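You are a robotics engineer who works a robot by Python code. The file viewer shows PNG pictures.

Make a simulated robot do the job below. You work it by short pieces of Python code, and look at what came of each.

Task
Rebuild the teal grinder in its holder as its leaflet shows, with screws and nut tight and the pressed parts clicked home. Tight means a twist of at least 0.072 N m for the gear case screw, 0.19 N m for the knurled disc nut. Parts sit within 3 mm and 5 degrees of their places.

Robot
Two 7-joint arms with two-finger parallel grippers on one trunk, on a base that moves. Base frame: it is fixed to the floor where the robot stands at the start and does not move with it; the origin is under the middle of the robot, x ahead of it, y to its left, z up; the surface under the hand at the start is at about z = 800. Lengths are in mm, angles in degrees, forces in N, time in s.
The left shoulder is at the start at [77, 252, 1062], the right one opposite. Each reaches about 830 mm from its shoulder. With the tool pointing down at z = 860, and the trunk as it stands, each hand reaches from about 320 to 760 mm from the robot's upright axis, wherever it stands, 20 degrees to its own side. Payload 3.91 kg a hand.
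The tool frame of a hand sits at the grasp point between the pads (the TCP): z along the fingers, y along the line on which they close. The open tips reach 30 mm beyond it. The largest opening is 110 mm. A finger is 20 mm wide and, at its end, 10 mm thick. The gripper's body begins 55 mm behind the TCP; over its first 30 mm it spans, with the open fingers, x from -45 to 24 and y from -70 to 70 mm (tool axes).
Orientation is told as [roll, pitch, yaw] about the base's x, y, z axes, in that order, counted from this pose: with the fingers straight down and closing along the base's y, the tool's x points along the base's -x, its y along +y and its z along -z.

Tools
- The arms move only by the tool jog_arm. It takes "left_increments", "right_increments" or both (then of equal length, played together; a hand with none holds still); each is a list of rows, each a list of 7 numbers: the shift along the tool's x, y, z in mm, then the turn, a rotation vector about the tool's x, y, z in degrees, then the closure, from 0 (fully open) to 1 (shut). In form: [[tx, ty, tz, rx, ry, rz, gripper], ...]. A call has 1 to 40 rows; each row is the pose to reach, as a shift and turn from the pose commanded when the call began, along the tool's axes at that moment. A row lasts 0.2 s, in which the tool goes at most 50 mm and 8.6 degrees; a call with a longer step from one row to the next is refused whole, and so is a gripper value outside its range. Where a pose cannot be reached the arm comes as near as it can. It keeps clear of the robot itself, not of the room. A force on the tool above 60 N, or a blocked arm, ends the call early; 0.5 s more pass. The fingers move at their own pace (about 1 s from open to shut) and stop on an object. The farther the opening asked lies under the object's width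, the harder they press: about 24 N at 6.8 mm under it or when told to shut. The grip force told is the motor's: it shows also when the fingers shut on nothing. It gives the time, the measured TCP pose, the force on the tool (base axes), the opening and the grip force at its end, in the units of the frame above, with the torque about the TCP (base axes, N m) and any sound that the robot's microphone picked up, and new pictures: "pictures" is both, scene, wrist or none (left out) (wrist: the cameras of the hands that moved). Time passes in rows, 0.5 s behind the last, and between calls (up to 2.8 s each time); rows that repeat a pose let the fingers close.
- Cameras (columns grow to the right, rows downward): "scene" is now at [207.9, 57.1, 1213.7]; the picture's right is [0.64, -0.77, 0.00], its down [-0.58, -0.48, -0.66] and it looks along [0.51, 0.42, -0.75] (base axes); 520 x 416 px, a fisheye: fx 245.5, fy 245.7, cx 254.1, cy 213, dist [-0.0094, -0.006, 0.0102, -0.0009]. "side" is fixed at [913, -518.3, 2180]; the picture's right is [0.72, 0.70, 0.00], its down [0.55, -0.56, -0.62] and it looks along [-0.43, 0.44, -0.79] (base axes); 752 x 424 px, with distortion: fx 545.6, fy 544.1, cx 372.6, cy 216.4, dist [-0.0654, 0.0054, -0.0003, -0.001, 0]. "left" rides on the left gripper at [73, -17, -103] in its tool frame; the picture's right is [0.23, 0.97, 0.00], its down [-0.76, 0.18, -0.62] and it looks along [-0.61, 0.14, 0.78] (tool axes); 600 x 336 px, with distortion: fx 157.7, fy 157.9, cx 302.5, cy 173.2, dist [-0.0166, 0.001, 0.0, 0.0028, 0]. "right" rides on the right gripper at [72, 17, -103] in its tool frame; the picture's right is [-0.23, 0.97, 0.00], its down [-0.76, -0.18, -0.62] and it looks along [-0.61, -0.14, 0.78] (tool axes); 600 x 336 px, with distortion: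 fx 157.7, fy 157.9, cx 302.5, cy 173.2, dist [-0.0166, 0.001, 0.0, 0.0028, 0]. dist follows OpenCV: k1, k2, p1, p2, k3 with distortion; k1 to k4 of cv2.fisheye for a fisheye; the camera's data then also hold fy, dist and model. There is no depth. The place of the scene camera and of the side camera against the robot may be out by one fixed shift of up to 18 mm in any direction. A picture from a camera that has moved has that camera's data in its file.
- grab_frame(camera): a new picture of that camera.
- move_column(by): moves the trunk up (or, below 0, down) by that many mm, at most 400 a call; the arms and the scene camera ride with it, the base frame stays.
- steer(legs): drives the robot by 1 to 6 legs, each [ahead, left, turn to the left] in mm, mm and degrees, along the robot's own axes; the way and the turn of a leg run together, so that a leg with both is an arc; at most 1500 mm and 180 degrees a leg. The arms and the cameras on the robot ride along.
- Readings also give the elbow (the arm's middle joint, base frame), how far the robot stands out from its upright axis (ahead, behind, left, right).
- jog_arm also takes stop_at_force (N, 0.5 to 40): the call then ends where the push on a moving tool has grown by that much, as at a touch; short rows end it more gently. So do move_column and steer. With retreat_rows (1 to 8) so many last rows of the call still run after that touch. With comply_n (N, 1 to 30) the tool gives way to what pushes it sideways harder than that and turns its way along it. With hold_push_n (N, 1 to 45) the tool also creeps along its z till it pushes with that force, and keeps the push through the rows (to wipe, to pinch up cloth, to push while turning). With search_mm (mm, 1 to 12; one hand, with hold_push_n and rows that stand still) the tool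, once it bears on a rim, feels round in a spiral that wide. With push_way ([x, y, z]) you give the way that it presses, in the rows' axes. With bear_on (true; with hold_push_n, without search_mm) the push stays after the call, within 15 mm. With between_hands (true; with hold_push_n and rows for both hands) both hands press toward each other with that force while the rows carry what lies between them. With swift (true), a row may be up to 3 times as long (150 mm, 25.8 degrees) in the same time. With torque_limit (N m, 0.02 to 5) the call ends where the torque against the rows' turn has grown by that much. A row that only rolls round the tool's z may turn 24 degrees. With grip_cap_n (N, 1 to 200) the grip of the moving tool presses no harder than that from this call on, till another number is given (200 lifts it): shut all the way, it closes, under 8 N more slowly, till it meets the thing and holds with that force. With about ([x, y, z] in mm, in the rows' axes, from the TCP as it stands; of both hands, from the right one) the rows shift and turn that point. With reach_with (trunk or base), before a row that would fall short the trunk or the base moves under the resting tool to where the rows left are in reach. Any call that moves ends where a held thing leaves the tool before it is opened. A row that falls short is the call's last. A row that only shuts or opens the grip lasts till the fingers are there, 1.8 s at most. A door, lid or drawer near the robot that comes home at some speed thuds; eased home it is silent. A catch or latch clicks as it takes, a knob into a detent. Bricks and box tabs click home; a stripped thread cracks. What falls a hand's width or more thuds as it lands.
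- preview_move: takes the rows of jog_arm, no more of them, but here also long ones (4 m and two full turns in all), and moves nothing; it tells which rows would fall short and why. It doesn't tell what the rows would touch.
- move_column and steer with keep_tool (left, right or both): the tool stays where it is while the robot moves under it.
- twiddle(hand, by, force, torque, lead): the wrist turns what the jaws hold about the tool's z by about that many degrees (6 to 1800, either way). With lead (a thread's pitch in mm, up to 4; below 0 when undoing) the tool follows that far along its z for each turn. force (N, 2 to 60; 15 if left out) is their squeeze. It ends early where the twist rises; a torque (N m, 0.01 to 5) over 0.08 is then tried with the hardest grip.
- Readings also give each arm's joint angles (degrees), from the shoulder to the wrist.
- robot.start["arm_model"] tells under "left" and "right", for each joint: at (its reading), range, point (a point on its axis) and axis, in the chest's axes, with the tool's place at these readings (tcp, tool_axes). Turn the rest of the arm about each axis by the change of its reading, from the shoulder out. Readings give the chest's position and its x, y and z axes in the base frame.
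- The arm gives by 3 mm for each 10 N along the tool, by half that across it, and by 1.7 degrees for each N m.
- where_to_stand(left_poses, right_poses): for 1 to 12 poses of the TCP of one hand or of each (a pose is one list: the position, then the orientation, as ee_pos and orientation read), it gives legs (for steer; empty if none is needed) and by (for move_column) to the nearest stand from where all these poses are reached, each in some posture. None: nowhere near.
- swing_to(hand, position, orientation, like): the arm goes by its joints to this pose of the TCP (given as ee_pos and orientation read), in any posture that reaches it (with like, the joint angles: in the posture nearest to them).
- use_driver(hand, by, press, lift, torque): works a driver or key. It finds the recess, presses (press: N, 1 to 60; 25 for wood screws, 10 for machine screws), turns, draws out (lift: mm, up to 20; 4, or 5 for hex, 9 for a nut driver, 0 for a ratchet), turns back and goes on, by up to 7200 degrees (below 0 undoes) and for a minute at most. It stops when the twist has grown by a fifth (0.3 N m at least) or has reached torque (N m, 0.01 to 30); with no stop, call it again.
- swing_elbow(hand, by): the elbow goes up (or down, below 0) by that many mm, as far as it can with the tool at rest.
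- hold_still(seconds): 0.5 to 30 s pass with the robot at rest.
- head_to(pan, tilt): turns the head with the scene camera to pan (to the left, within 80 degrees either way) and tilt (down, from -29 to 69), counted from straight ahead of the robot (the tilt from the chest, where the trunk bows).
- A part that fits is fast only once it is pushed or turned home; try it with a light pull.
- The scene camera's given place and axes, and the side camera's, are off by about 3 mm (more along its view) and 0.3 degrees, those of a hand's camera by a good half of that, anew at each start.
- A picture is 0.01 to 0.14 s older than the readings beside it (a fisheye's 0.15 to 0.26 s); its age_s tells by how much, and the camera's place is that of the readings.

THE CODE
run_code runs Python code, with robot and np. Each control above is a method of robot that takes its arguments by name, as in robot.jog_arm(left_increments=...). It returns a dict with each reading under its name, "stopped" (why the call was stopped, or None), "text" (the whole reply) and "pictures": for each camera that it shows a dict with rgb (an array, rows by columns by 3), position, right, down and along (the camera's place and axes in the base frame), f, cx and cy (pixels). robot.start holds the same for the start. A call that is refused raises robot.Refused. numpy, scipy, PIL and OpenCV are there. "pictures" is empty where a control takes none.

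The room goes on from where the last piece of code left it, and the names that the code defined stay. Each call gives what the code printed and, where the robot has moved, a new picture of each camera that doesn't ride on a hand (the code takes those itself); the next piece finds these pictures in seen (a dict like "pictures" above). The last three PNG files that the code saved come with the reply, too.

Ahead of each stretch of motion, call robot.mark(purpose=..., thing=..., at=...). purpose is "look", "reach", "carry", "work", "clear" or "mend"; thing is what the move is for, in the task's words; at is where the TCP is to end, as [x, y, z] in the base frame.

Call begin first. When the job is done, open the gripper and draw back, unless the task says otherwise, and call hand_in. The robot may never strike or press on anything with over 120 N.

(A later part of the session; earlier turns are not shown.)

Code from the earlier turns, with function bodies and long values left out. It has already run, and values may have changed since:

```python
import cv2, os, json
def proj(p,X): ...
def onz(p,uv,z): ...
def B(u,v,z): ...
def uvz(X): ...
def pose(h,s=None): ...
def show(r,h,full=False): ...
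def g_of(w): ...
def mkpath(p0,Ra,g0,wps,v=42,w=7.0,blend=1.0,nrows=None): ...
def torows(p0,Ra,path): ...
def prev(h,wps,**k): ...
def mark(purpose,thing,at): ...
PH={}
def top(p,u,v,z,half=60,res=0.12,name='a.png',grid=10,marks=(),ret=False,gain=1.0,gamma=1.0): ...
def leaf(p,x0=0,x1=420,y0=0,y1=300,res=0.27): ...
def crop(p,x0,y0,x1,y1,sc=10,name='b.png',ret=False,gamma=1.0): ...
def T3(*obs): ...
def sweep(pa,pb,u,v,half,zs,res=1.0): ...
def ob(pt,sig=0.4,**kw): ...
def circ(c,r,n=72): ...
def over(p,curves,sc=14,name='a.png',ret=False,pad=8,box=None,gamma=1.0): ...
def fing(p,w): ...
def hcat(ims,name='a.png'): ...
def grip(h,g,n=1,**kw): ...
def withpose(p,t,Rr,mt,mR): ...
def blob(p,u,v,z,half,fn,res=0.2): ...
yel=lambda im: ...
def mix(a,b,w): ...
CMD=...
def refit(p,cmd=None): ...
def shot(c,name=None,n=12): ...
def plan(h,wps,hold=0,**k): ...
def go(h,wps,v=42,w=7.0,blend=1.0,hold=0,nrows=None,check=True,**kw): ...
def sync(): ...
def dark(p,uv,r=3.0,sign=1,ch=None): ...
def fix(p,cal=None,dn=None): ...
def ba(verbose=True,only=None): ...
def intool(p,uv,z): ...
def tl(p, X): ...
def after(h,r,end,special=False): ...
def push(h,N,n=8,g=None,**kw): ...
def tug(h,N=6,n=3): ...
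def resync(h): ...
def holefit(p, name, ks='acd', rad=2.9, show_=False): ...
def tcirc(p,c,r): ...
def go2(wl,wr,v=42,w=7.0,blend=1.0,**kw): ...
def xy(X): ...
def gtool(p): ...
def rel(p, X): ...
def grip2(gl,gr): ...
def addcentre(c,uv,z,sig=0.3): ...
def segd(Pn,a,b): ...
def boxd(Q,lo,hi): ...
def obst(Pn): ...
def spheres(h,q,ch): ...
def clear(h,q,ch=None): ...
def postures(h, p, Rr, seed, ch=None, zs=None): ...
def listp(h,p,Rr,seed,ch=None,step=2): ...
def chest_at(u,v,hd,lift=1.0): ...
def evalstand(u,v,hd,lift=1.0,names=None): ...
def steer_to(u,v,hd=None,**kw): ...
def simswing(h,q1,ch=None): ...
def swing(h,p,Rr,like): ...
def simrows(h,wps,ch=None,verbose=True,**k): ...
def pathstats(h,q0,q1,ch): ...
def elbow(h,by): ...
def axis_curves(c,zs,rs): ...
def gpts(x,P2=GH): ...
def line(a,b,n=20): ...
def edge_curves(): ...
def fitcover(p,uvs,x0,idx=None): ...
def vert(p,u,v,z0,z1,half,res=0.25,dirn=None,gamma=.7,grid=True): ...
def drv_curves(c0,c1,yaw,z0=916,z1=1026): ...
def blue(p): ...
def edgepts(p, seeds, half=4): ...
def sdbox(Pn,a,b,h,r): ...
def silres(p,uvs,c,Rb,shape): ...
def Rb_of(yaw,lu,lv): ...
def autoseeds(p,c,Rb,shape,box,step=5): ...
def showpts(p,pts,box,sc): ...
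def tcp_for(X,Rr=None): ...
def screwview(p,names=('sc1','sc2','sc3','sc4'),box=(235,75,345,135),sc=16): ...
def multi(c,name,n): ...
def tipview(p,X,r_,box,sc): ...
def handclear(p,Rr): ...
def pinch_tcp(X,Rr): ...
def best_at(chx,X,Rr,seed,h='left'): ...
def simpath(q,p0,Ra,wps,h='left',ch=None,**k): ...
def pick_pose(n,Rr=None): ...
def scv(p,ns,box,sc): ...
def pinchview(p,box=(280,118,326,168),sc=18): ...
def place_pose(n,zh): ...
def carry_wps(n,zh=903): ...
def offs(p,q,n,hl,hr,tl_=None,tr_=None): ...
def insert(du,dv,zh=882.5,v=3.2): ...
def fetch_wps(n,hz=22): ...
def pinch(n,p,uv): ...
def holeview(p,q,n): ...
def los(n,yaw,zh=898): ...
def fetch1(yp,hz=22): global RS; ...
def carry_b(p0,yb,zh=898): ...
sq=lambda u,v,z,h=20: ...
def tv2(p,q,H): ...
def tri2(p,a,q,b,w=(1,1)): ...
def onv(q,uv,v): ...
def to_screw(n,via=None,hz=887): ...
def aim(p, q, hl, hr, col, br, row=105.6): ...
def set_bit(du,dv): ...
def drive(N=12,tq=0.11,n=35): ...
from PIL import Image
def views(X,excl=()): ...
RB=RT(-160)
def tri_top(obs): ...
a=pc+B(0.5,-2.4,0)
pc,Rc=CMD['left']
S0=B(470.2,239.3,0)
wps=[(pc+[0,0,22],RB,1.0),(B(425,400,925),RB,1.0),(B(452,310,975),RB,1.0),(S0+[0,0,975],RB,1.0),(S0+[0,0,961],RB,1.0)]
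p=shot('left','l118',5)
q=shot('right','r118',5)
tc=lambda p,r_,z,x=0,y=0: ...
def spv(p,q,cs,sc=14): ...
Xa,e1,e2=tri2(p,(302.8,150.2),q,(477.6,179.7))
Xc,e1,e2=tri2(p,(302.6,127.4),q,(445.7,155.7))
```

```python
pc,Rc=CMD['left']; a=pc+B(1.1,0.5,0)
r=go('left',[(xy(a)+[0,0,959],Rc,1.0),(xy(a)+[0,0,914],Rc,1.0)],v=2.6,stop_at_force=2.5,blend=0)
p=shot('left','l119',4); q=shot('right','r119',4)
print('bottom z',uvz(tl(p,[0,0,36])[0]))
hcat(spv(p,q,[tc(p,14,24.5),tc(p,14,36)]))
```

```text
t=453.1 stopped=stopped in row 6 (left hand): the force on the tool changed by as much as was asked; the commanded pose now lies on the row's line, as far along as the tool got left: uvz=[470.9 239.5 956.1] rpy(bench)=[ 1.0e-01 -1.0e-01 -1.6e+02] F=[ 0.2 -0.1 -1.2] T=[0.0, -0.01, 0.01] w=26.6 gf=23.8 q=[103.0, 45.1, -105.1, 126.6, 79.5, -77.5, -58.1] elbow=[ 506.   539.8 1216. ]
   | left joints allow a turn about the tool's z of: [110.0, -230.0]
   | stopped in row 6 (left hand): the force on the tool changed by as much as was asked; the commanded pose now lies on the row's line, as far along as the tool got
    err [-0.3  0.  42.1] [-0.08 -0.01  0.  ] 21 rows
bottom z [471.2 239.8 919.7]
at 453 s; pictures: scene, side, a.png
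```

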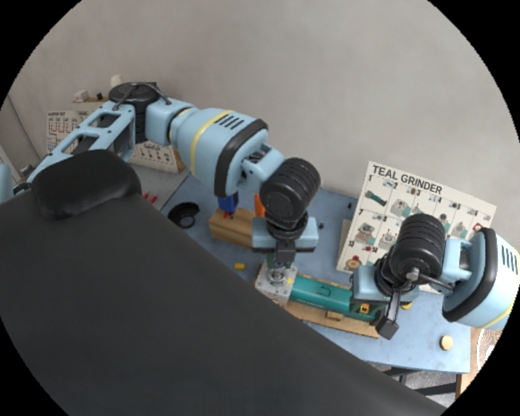

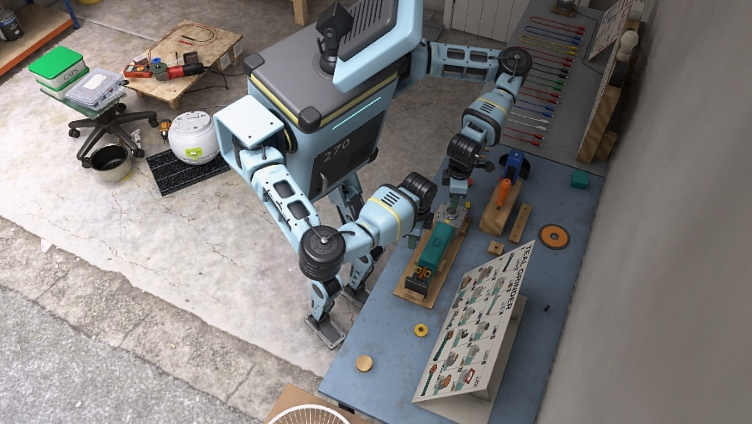

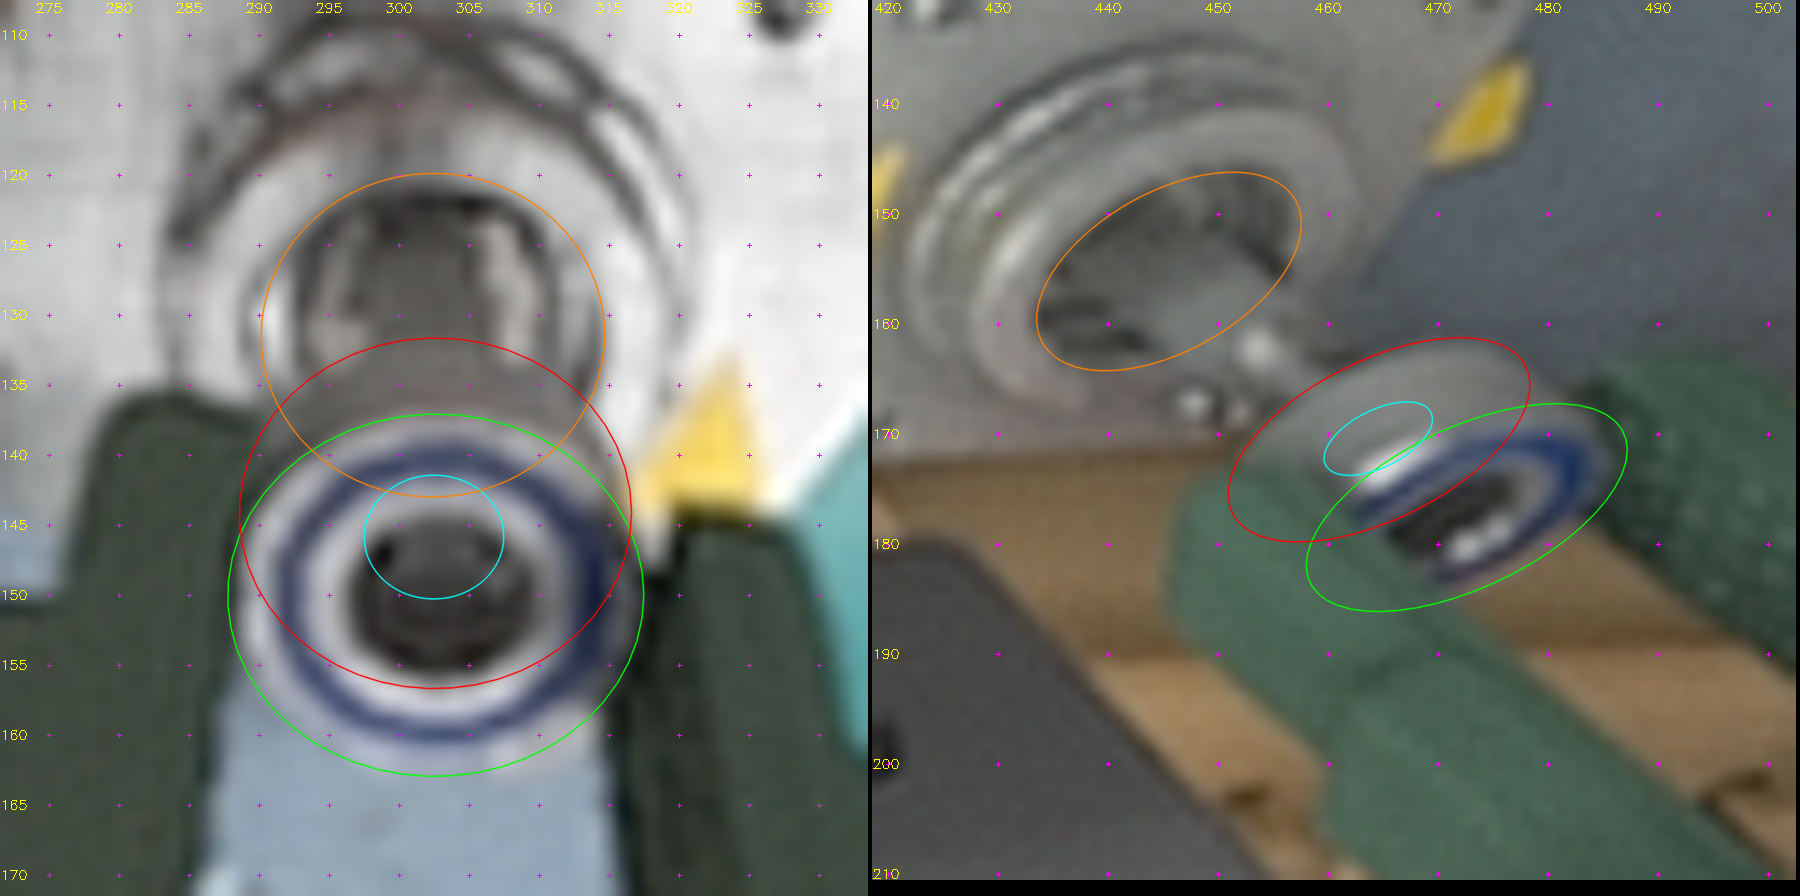

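```python
p=shot('left','l119',10)
hcat([over(p,[tc(p,6,24.5),tc(p,5,36.5)],30,box=(288,134,318,164),ret=True,gamma=.55),over(p,[tc(p,6,76),tc(p,9,76),tc(p,14.3,69)],24,box=(284,114,320,146),ret=True,gamma=.9)])
print(uvz(tl(p,[0,0,0])[0]),uvz(CMD['left'][0]))
```

```text
[471.2 239.9 955.7] [470.9 239.5 956.1]
at 453 s; pictures: a.png
```

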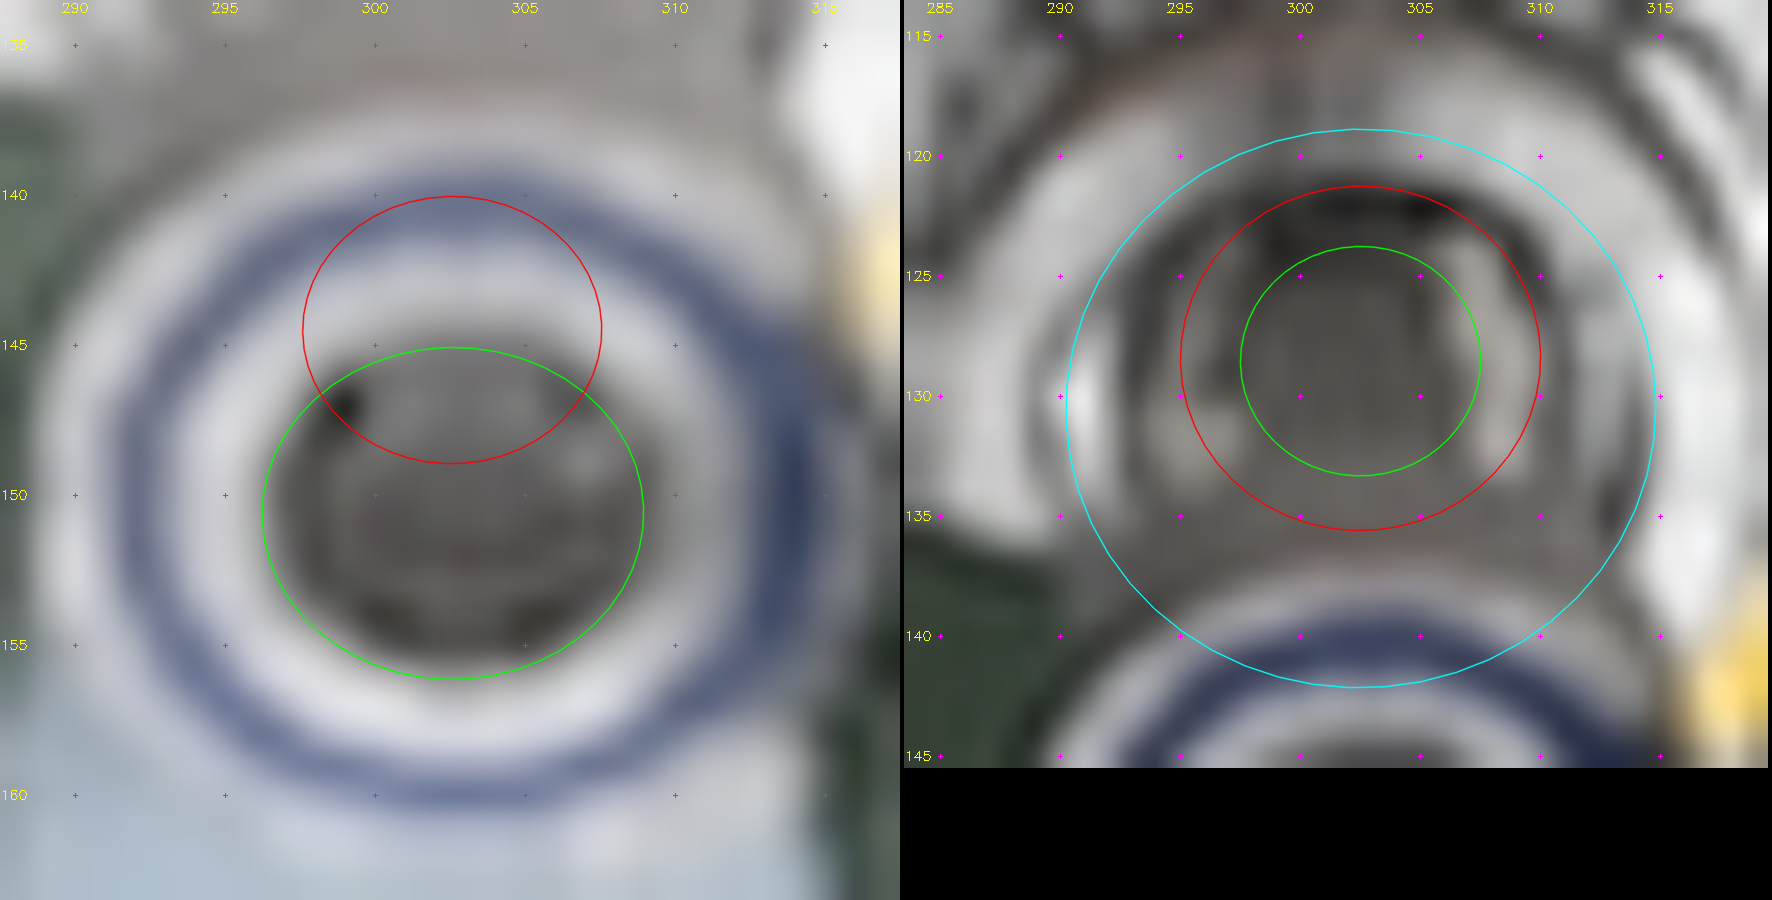

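```python
pc,Rc=CMD['left']; a=pc+Rc@np.array([-1.4,-0.8,0])
r=go('left',[(a+[0,0,0.8],Rc,1.0),(xy(a)+[0,0,914],Rc,1.0)],v=2.4,stop_at_force=2.5,blend=0)
p=shot('left','l120',6); q=shot('right','r120',4)
print('bottom z',uvz(tl(p,[0,0,36])[0]))
hcat(spv(p,q,[tc(p,14,24.5),tc(p,6,24.5)]))
```

```text
t=454.6 stopped=stopped in row 5 (left hand): the force on the tool changed by as much as was asked; the commanded pose now lies on the row's line, as far along as the tool got left: uvz=[470.4 238.9 955.1] rpy(bench)=[ 1.0e-01 -1.0e-01 -1.6e+02] F=[ 0.3 -0.3 -0.1] T=[-0.01, 0.01, 0.0] w=26.6 gf=23.9 q=[102.8, 45.1, -105.1, 126.9, 79.2, -77.6, -57.8] elbow=[ 502.5  538.8 1214.6]
   | left joints allow a turn about the tool's z of: [110.0, -230.0]
   | stopped in row 5 (left hand): the force on the tool changed by as much as was asked; the commanded pose now lies on the row's line, as far along as the tool got
    err [ 1.  -0.9 41.1] [ 0. -0. -0.] 21 rows
bottom z [470.1 239.6 918.9]
at 455 s; pictures: scene, side, a.png
```

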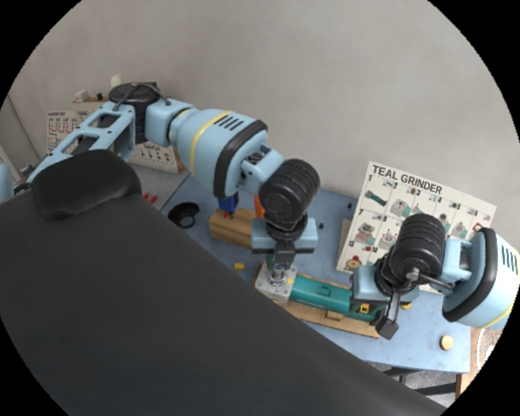

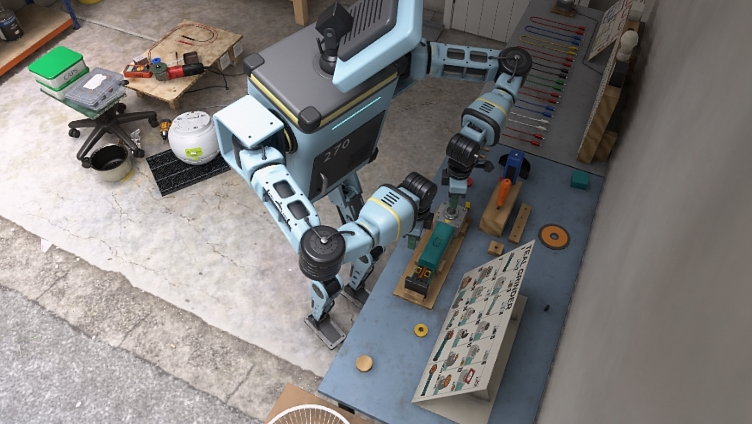

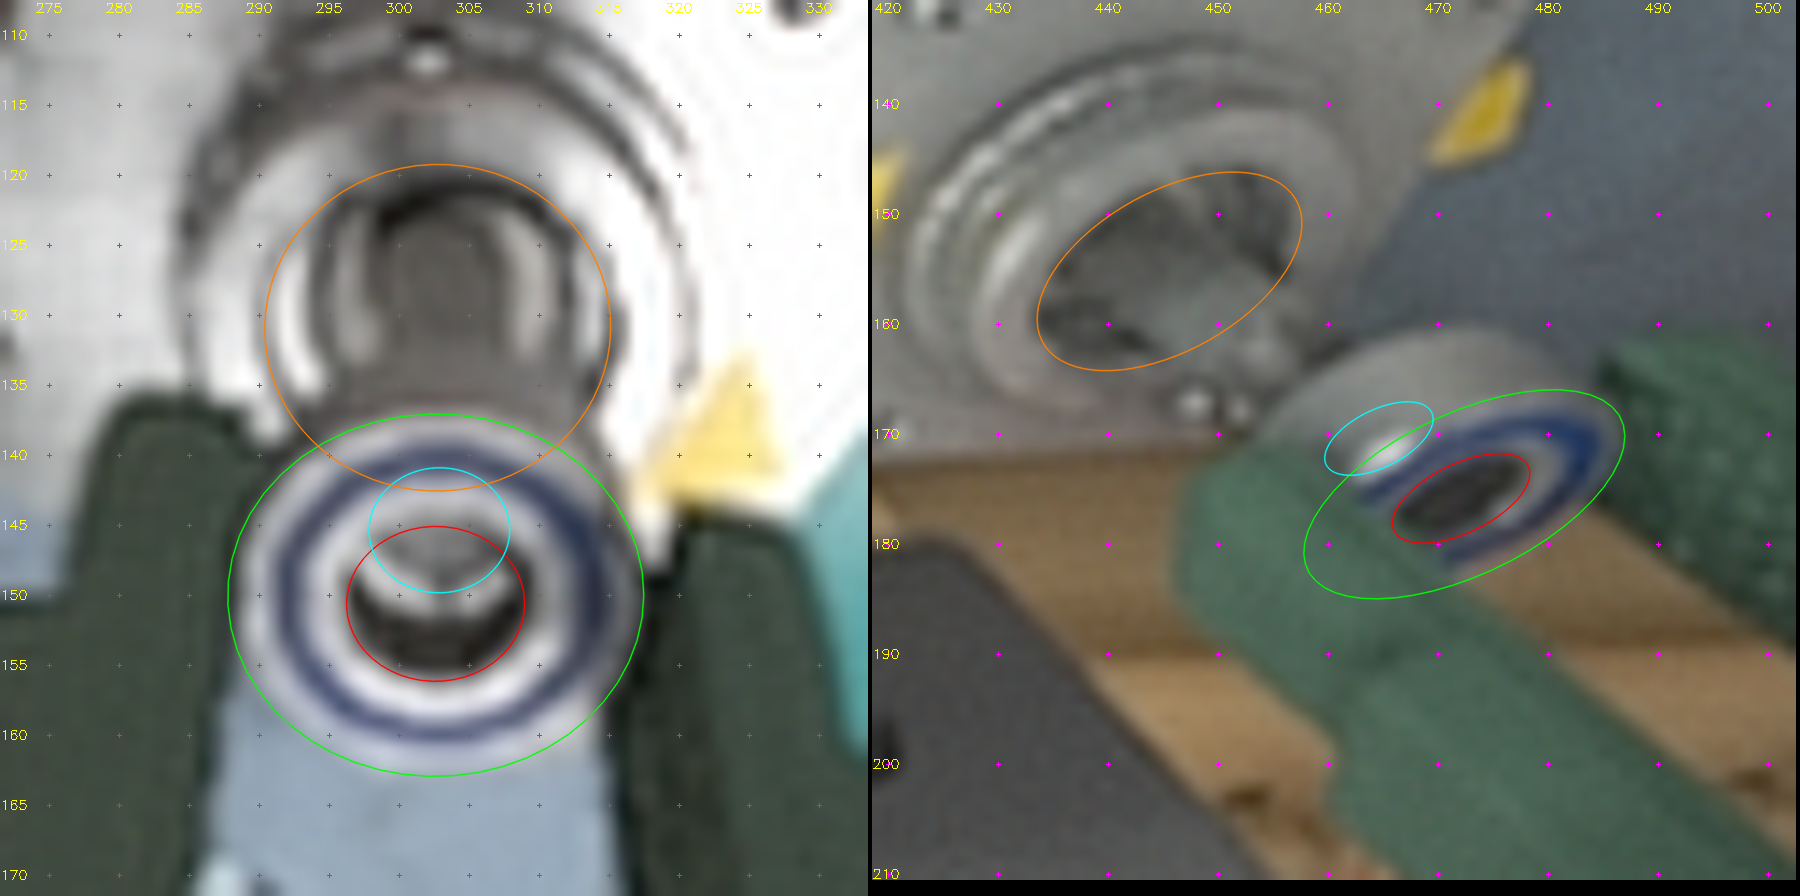

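```python
pc,Rc=CMD['left']; a=pc+Rc@np.array([0.8,0.2,0])
r=go('left',[(a+[0,0,0.8],Rc,1.0),(a-[0,0,12],Rc,1.0)],v=1.5,stop_at_force=3.5,blend=0)
p=shot('left','l121',6); q=shot('right','r121',4)
print('bottom z',uvz(tl(p,[0,0,36])[0]))
hcat([over(p,[tc(p,6,24.5),tc(p,5,36.5)],28,box=(288,134,318,164),ret=True,gamma=.7),spv(p,q,[tc(p,14,24.5),tc(p,6,24.5)])[1]])
```

```text
t=457.1 stopped=None left: uvz=[470.5 239.9 943.1] rpy(bench)=[   0.2   -0.2 -160. ] F=[-0.8 -2.   1.1] T=[-0.07, 0.01, 0.0] w=26.6 gf=24.2 q=[101.4, 44.9, -105.8, 126.2, 77.5, -76.6, -57.8] elbow=[ 504.9  537.1 1207.4]
   | left joints allow a turn about the tool's z of: [110.0, -230.0]
    err [-0.7  0.9  0. ] [-0.14  0.01  0.  ] 12 rows
bottom z [470.1 239.4 906.8]
at 457 s; pictures: scene, side, a.png
```

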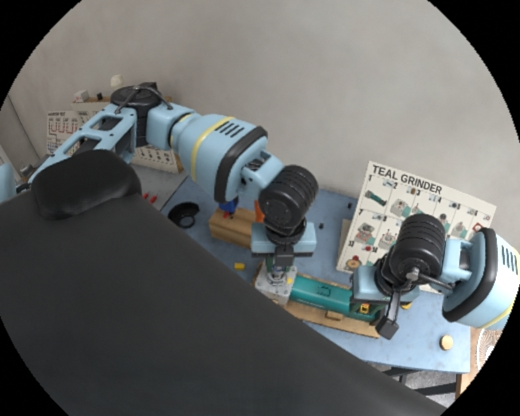

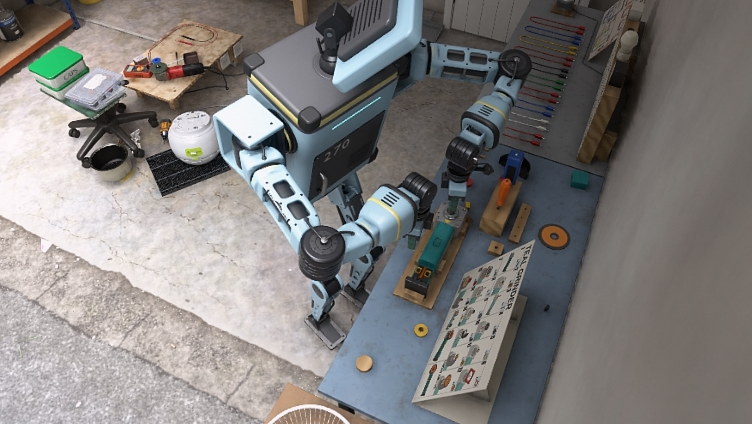

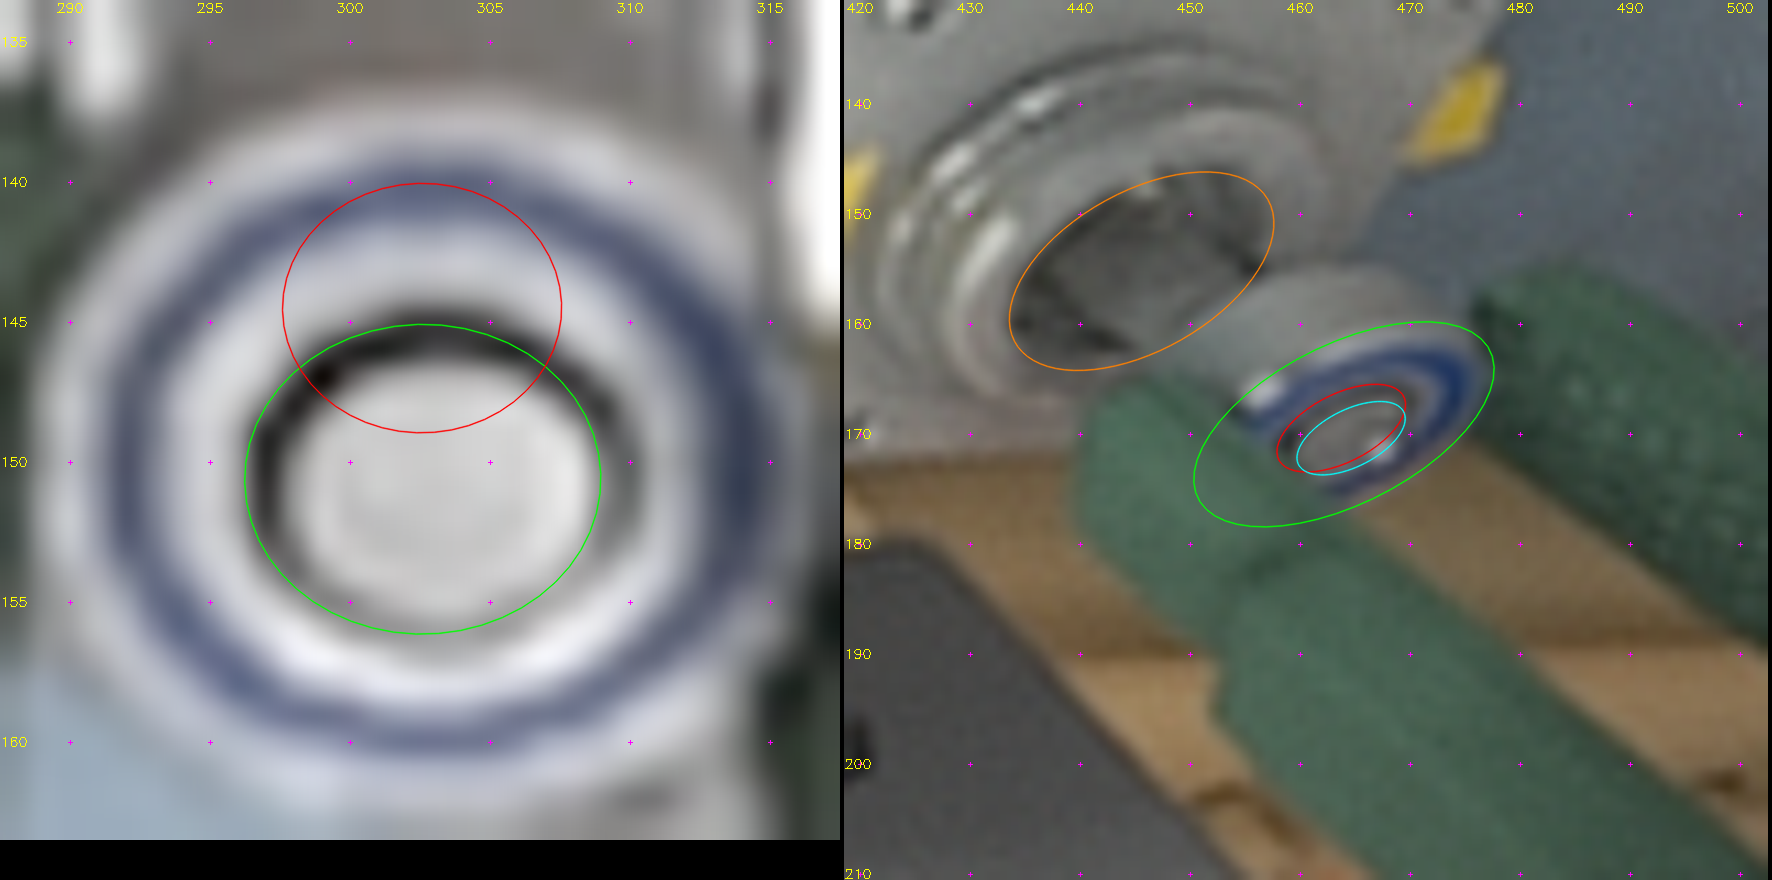

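```python
pc,Rc=CMD['left']; a=pc+B(-0.2,-0.5,0)
r=go('left',[(a-[0,0,1],Rc,1.0),(xy(a)+[0,0,914],Rc,1.0)],v=2.2,stop_at_force=4,blend=0)
p=shot('left','l122',4); q=shot('right','r122',4)
print('bottom z',uvz(tl(p,[0,0,36])[0]))
hcat(spv(p,q,[tc(p,14,24.5),tc(p,6,24.5)]))
```

```text
t=460.6 stopped=stopped in row 15 (left hand): the force on the tool changed by as much as was asked; the commanded pose now lies on the row's line, as far along as the tool got left: uvz=[470.2 238.2 917.3] rpy(bench)=[ 1.0e-01 -1.0e-01 -1.6e+02] F=[-0.2  0.6 -0.1] T=[0.01, -0.02, -0.02] w=26.6 gf=24.2 q=[98.4, 44.0, -107.2, 124.5, 74.0, -74.9, -57.7] elbow=[ 506.1  535.5 1191.8]
   | left joints allow a turn about the tool's z of: [120.0, -250.0]
   | stopped in row 15 (left hand): the force on the tool changed by as much as was asked; the commanded pose now lies on the row's line, as far along as the tool got
    err [-0.6 -0.5  3.3] [ 0.04 -0.   -0.  ] 16 rows
bottom z [469.8 238.2 881.5]
at 461 s; pictures: scene, side, a.png
```

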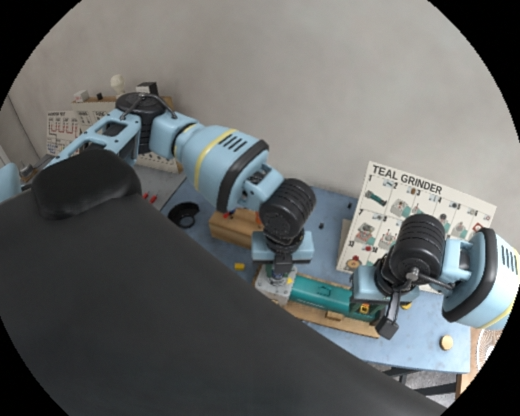

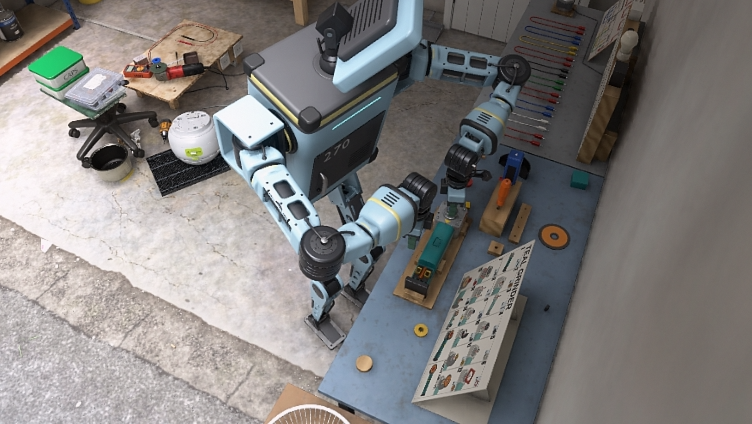

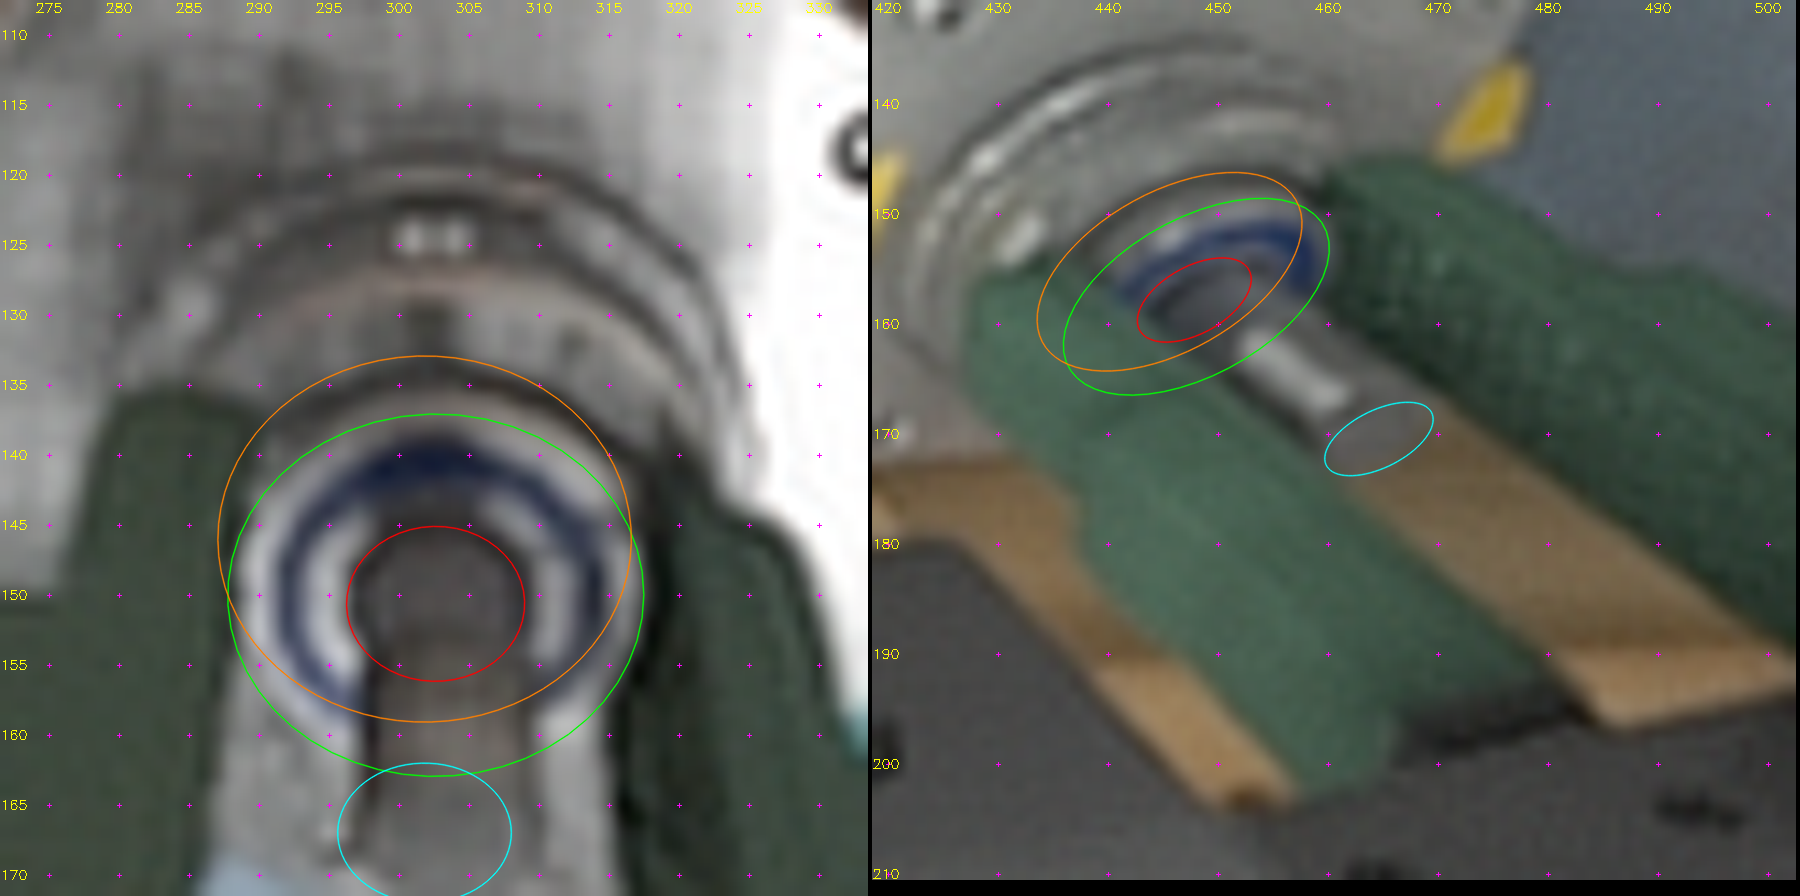

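```python
pc,Rc=CMD['left']
mark('work','bearing',xy(pc)+[0,0,920])
grip('left',g_of(33))
r=go('left',[(pc+[0,0,9],Rc,g_of(33)),(pc+[0,0,9],Rc,g_of(16))],v=9,hold=2,blend=0)
r=go('left',[(pc-[0,0,3],Rc,g_of(16))],v=2,stop_at_force=3)
z0=uvz(pose('left')[0])[2]
r=push('left',22,n=9)
print([l for l in r['text'].split('\n') if 'sound' in l.lower() or 'heard' in l.lower()],z0-30,uvz(pose('left')[0])[2]-30)
p=shot('left','l123',4); q=shot('right','r123',4)
hcat(spv(p,q,[tc(p,14,30),tc(p,6,30)]))
```

```text
t=461.2 stopped=None left: uvz=[471.2 239.4 916.9] rpy(bench)=[ 1.0e-01 -1.0e-01 -1.6e+02] F=[ 0.6 -0.4 -0.7] T=[-0.04, 0.0, 0.0] w=33.6 gf=0.0 q=[98.4, 44.1, -107.1, 124.4, 74.1, -74.9, -57.9] elbow=[ 506.1  535.5 1191.8]
   | left joints allow a turn about the tool's z of: [120.0, -250.0]
t=462.8 stopped=None left: uvz=[470.  239.2 926.5] rpy(bench)=[ 2.0e-01 -1.0e-01 -1.6e+02] F=[-0.7  0.8 -0.6] T=[0.01, -0.01, -0.03] w=16.5 gf=0.0 q=[99.3, 44.4, -106.4, 125.1, 75.1, -75.7, -57.8] elbow=[ 506.4  534.7 1198.4]
   | left joints allow a turn about the tool's z of: [110.0, -230.0]
    err [-0.2  1.   0.2] [-0.08 -0.06  0.  ] 6 rows
t=464.4 stopped=stopped in row 5 (left hand): the force on the tool changed by as much as was asked; the commanded pose now lies on the row's line, as far along as the tool got left: uvz=[469.5 239.1 922.3] rpy(bench)=[ 1.0e-01 -1.0e-01 -1.6e+02] F=[ 0.2 -0.3  0.7] T=[-0.01, 0.0, -0.01] w=16.5 gf=0.1 q=[98.8, 44.3, -106.6, 124.8, 74.6, -75.5, -57.8] elbow=[ 507.9  535.1 1192.8]
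   | left joints allow a turn about the tool's z of: [120.0, -250.0]
   | stopped in row 5 (left hand): the force on the tool changed by as much as was asked; the commanded pose now lies on the row's line, as far along as the tool got
    err [-0.7  0.9  8. ] [ 0. -0. -0.] 9 rows
t=466.3 stopped=None left: uvz=[469.2 239.9 920.7] rpy(bench)=[ 1.0e-01  1.0e-01 -1.6e+02] F=[-1.   3.4 23.2] T=[0.14, 0.14, 0.01] w=16.5 gf=0.7 q=[98.5, 44.2, -106.6, 124.6, 74.3, -75.5, -57.9] elbow=[ 504.7  534.2 1192.1]
   | left joints allow a turn about the tool's z of: [120.0, -250.0]
   | heard: snap
['heard: snap'] 892.3 890.7
at 466 s; pictures: scene, side, a.png
```

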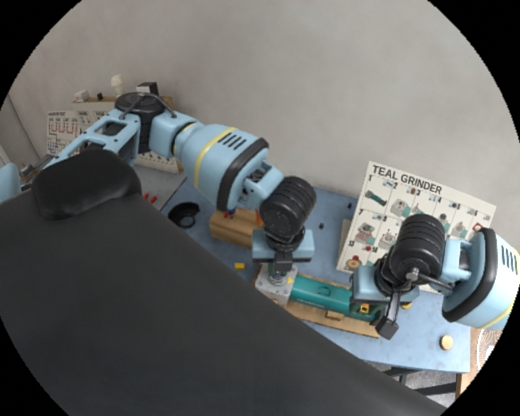

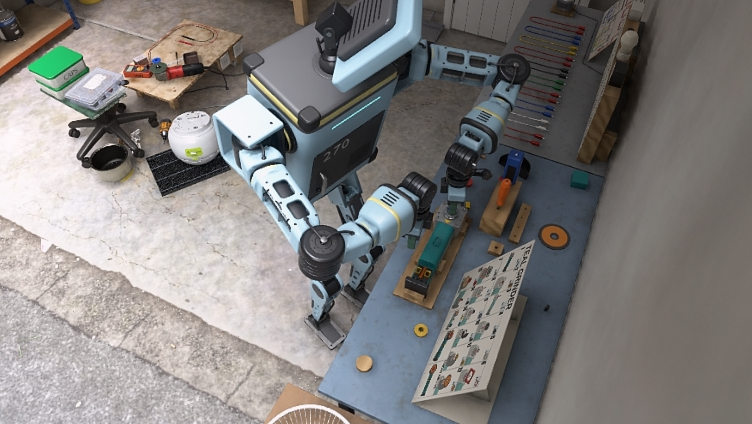

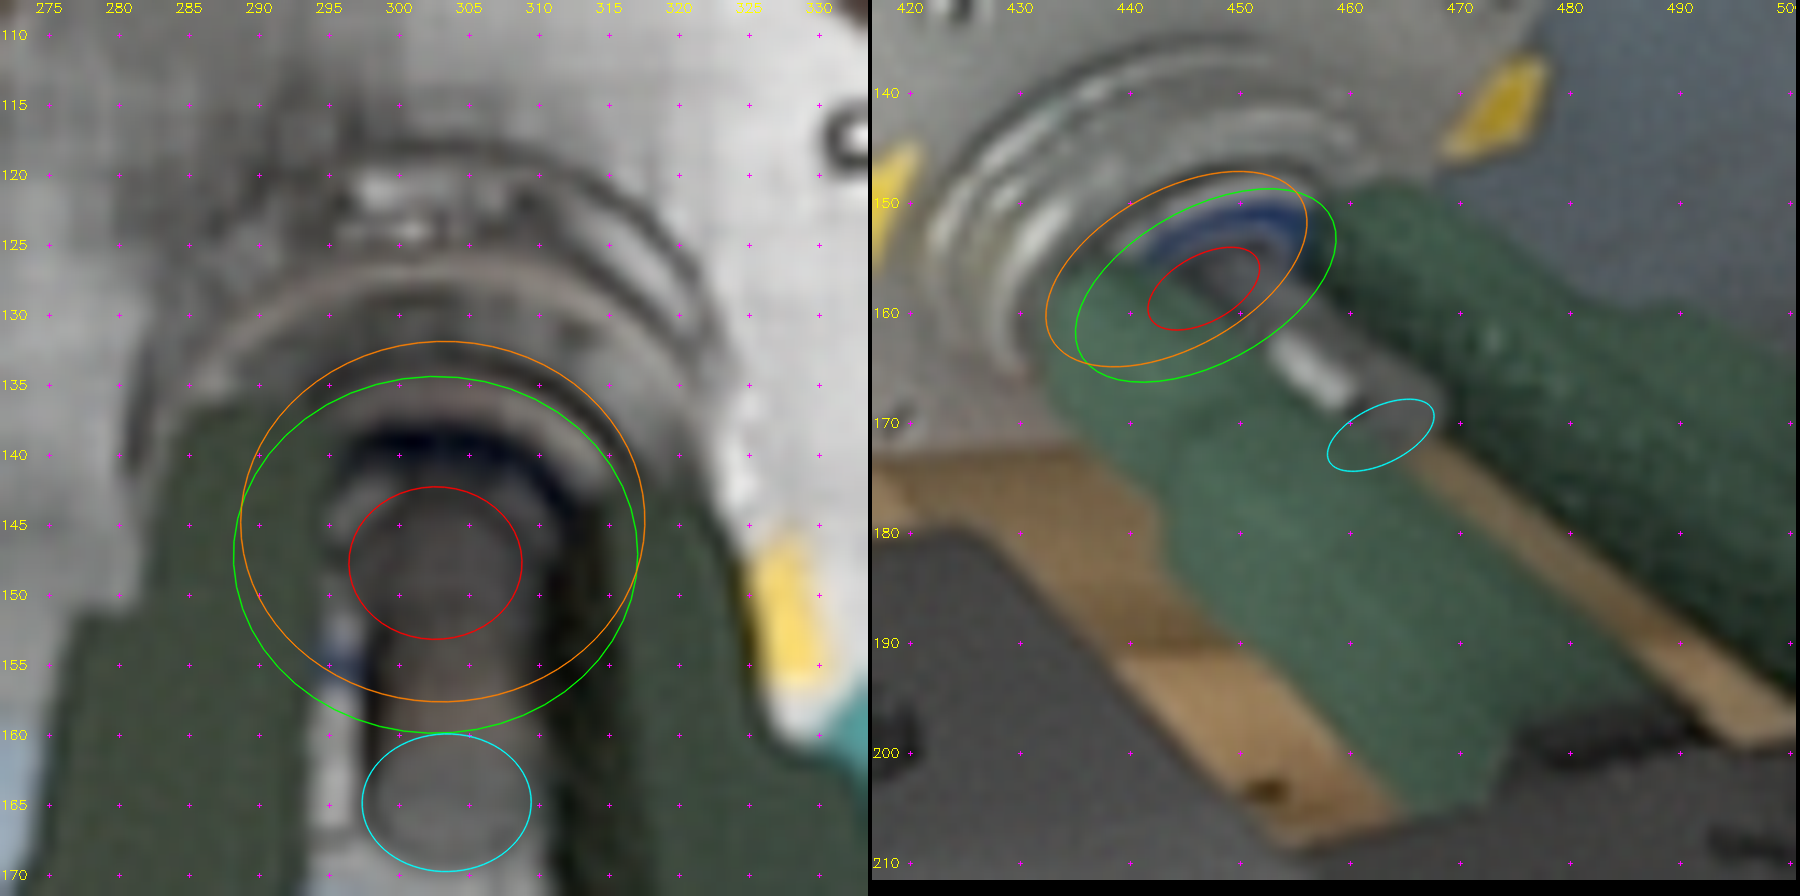

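```python
pc,Rc=CMD['left']; pm=pose('left')[0]; print(uvz(pc),uvz(pm))
a=xy(pm)+B(0.6,-0.5,0)
r=go('left',[(a+[0,0,923],Rc,g_of(16.5)),(a+[0,0,923],Rc,g_of(34))],v=8,hold=2,blend=0)
r=go('left',[(a+[0,0,914],Rc,g_of(34))],v=2,stop_at_force=3)
r=grip('left',1.0)
```

```text
[469.4 239.2 910.7] [469.2 239.9 920.7]
t=468.0 stopped=None left: uvz=[470.2 238.3 925.6] rpy(bench)=[ 1.0e-01  1.0e-01 -1.6e+02] F=[ 0.9 -0.7 -1.2] T=[-0.04, 0.02, -0.01] w=33.8 gf=0.0 q=[98.9, 44.5, -106.1, 125.0, 75.0, -76.0, -57.9] elbow=[ 502.2  536.6 1196.4]
   | left joints allow a turn about the tool's z of: [110.0, -240.0]
    err [ 0.4 -1.1  2.6] [ 0.  0. -0.] 7 rows
t=470.1 stopped=stopped in row 7 (left hand): the force on the tool changed by as much as was asked; the commanded pose now lies on the row's line, as far along as the tool got left: uvz=[470.7 239.5 917.8] rpy(bench)=[ 1.0e-01  0.0e+00 -1.6e+02] F=[-0.3  0.2  0.1] T=[0.01, 0.04, 0.01] w=33.8 gf=0.0 q=[97.9, 44.3, -106.6, 124.4, 73.8, -75.4, -58.0] elbow=[ 501.9  531.2 1194.5]
   | left joints allow a turn about the tool's z of: [120.0, -250.0]
   | stopped in row 7 (left hand): the force on the tool changed by as much as was asked; the commanded pose now lies on the row's line, as far along as the tool got
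    err [0.9 0.1 3.8] [-0.06  0.08 -0.  ] 7 rows
t=470.6 stopped=None left: uvz=[470.9 239.1 917.9] rpy(bench)=[ 1.0e-01  1.0e-01 -1.6e+02] F=[-0.2 -1.7  0.3] T=[-0.04, 0.0, 0.02] w=26.4 gf=24.0 q=[97.9, 44.3, -106.6, 124.4, 73.8, -75.4, -58.0] elbow=[ 501.9  531.2 1194.5]
   | left joints allow a turn about the tool's z of: [120.0, -250.0]
at 471 s; pictures: scene, side
```

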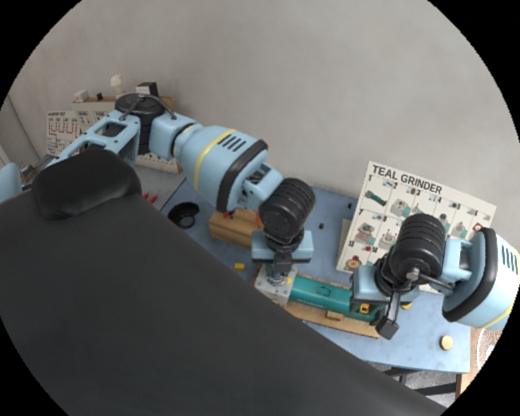

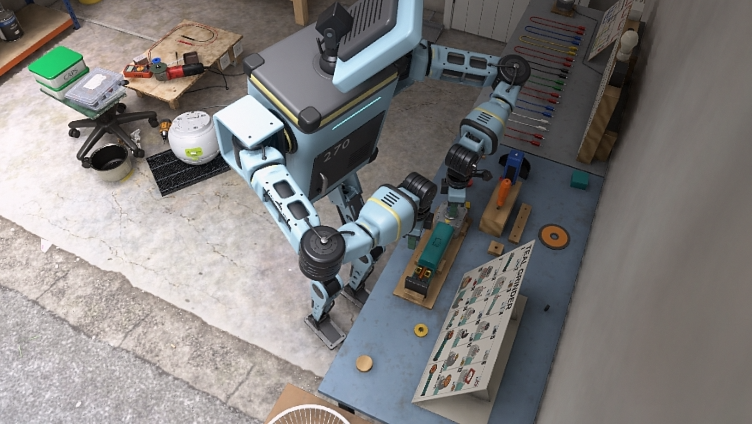

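```python
r=tug('left',5)
vg=views(B(583,565,810)); print(vg[:24])
```

```text
t=471.4 stopped=None left: uvz=[471.  239.1 917.9] rpy(bench)=[ 1.0e-01  0.0e+00 -1.6e+02] F=[ 0.  -1.2 -5.8] T=[-0.07, -0.02, -0.01] w=26.4 gf=24.1 q=[98.0, 44.3, -106.5, 124.4, 73.9, -75.4, -58.0] elbow=[ 501.9  531.2 1194.5]
   | left joints allow a turn about the tool's z of: [120.0, -250.0]
[(9.4, 'l77', 30, 83), (8.3, 'l56', 37, 48), (7.8, 'l111', 49, 88), (7.0, 'l70', 57, 94), (7.0, 'l69', 58, 94), (7.0, 'l67', 57, 94), (7.0, 'l66', 57, 95), (6.9, 'l65', 58, 95), (6.8, 'l63', 58, 94), (6.8, 'l103', 57, 122), (6.6, 'l71', 59, 94), (6.6, 'l68', 59, 94), (6.5, 'l81', 21, 141), (6.5, 'l80', 24, 141), (6.3, 'l64', 61, 94), (6.2, 'l76', 26, 145), (6.2, 'l75', 26, 145), (6.0, 'l74', 33, 145), (5.7, 'l90', 23, 132), (5.7, 'l114', 64, 121), (5.6, 'l91', 19, 132), (5.6, 'l59', 54, 70), (5.6, 'l58', 54, 70), (5.3, 'l115', 65, 121)]
at 471 s; pictures: scene, side
```

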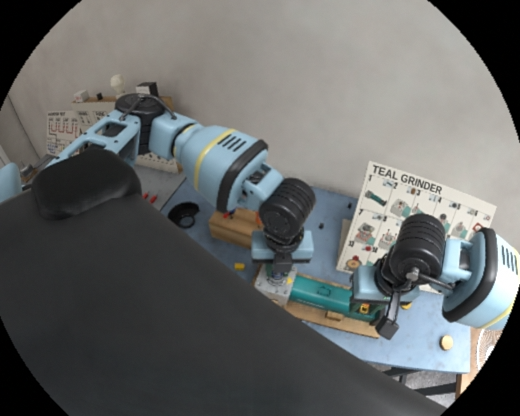

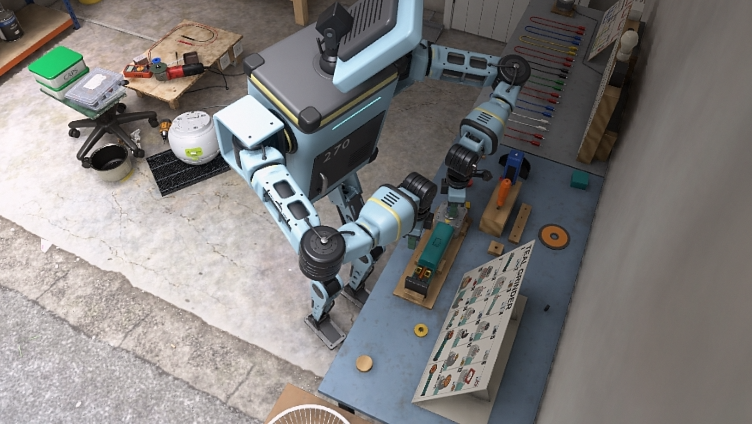

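```python
mark('clear','bearing',xy(CMD['left'][0])+[0,0,975])
grip('left',g_of(40))
ks=['l70','l103','l114','l59','l56','l74']
ims=[top(PH[k],583,575,810,half=75,res=0.23,ret=True,gamma=.6) for k in ks]
for im,k in zip(ims,ks): cv2.putText(im,k,(30,40),0,0.7,(255,255,255),2)
Image.fromarray(np.vstack([np.hstack(ims[:3]),np.hstack(ims[3:])])).save('a.png')
```

```text
t=472.4 stopped=None left: uvz=[471.  238.9 918. ] rpy(bench)=[ 1.0e-01  1.0e-01 -1.6e+02] F=[-0.5  0.6  0.1] T=[-0.02, 0.02, -0.02] w=40.5 gf=0.0 q=[97.9, 44.2, -106.5, 124.3, 73.8, -75.4, -58.0] elbow=[ 501.9  531.2 1194.5]
   | left joints allow a turn about the tool's z of: [120.0, -250.0]
at 472 s; pictures: scene, side, a.png
```

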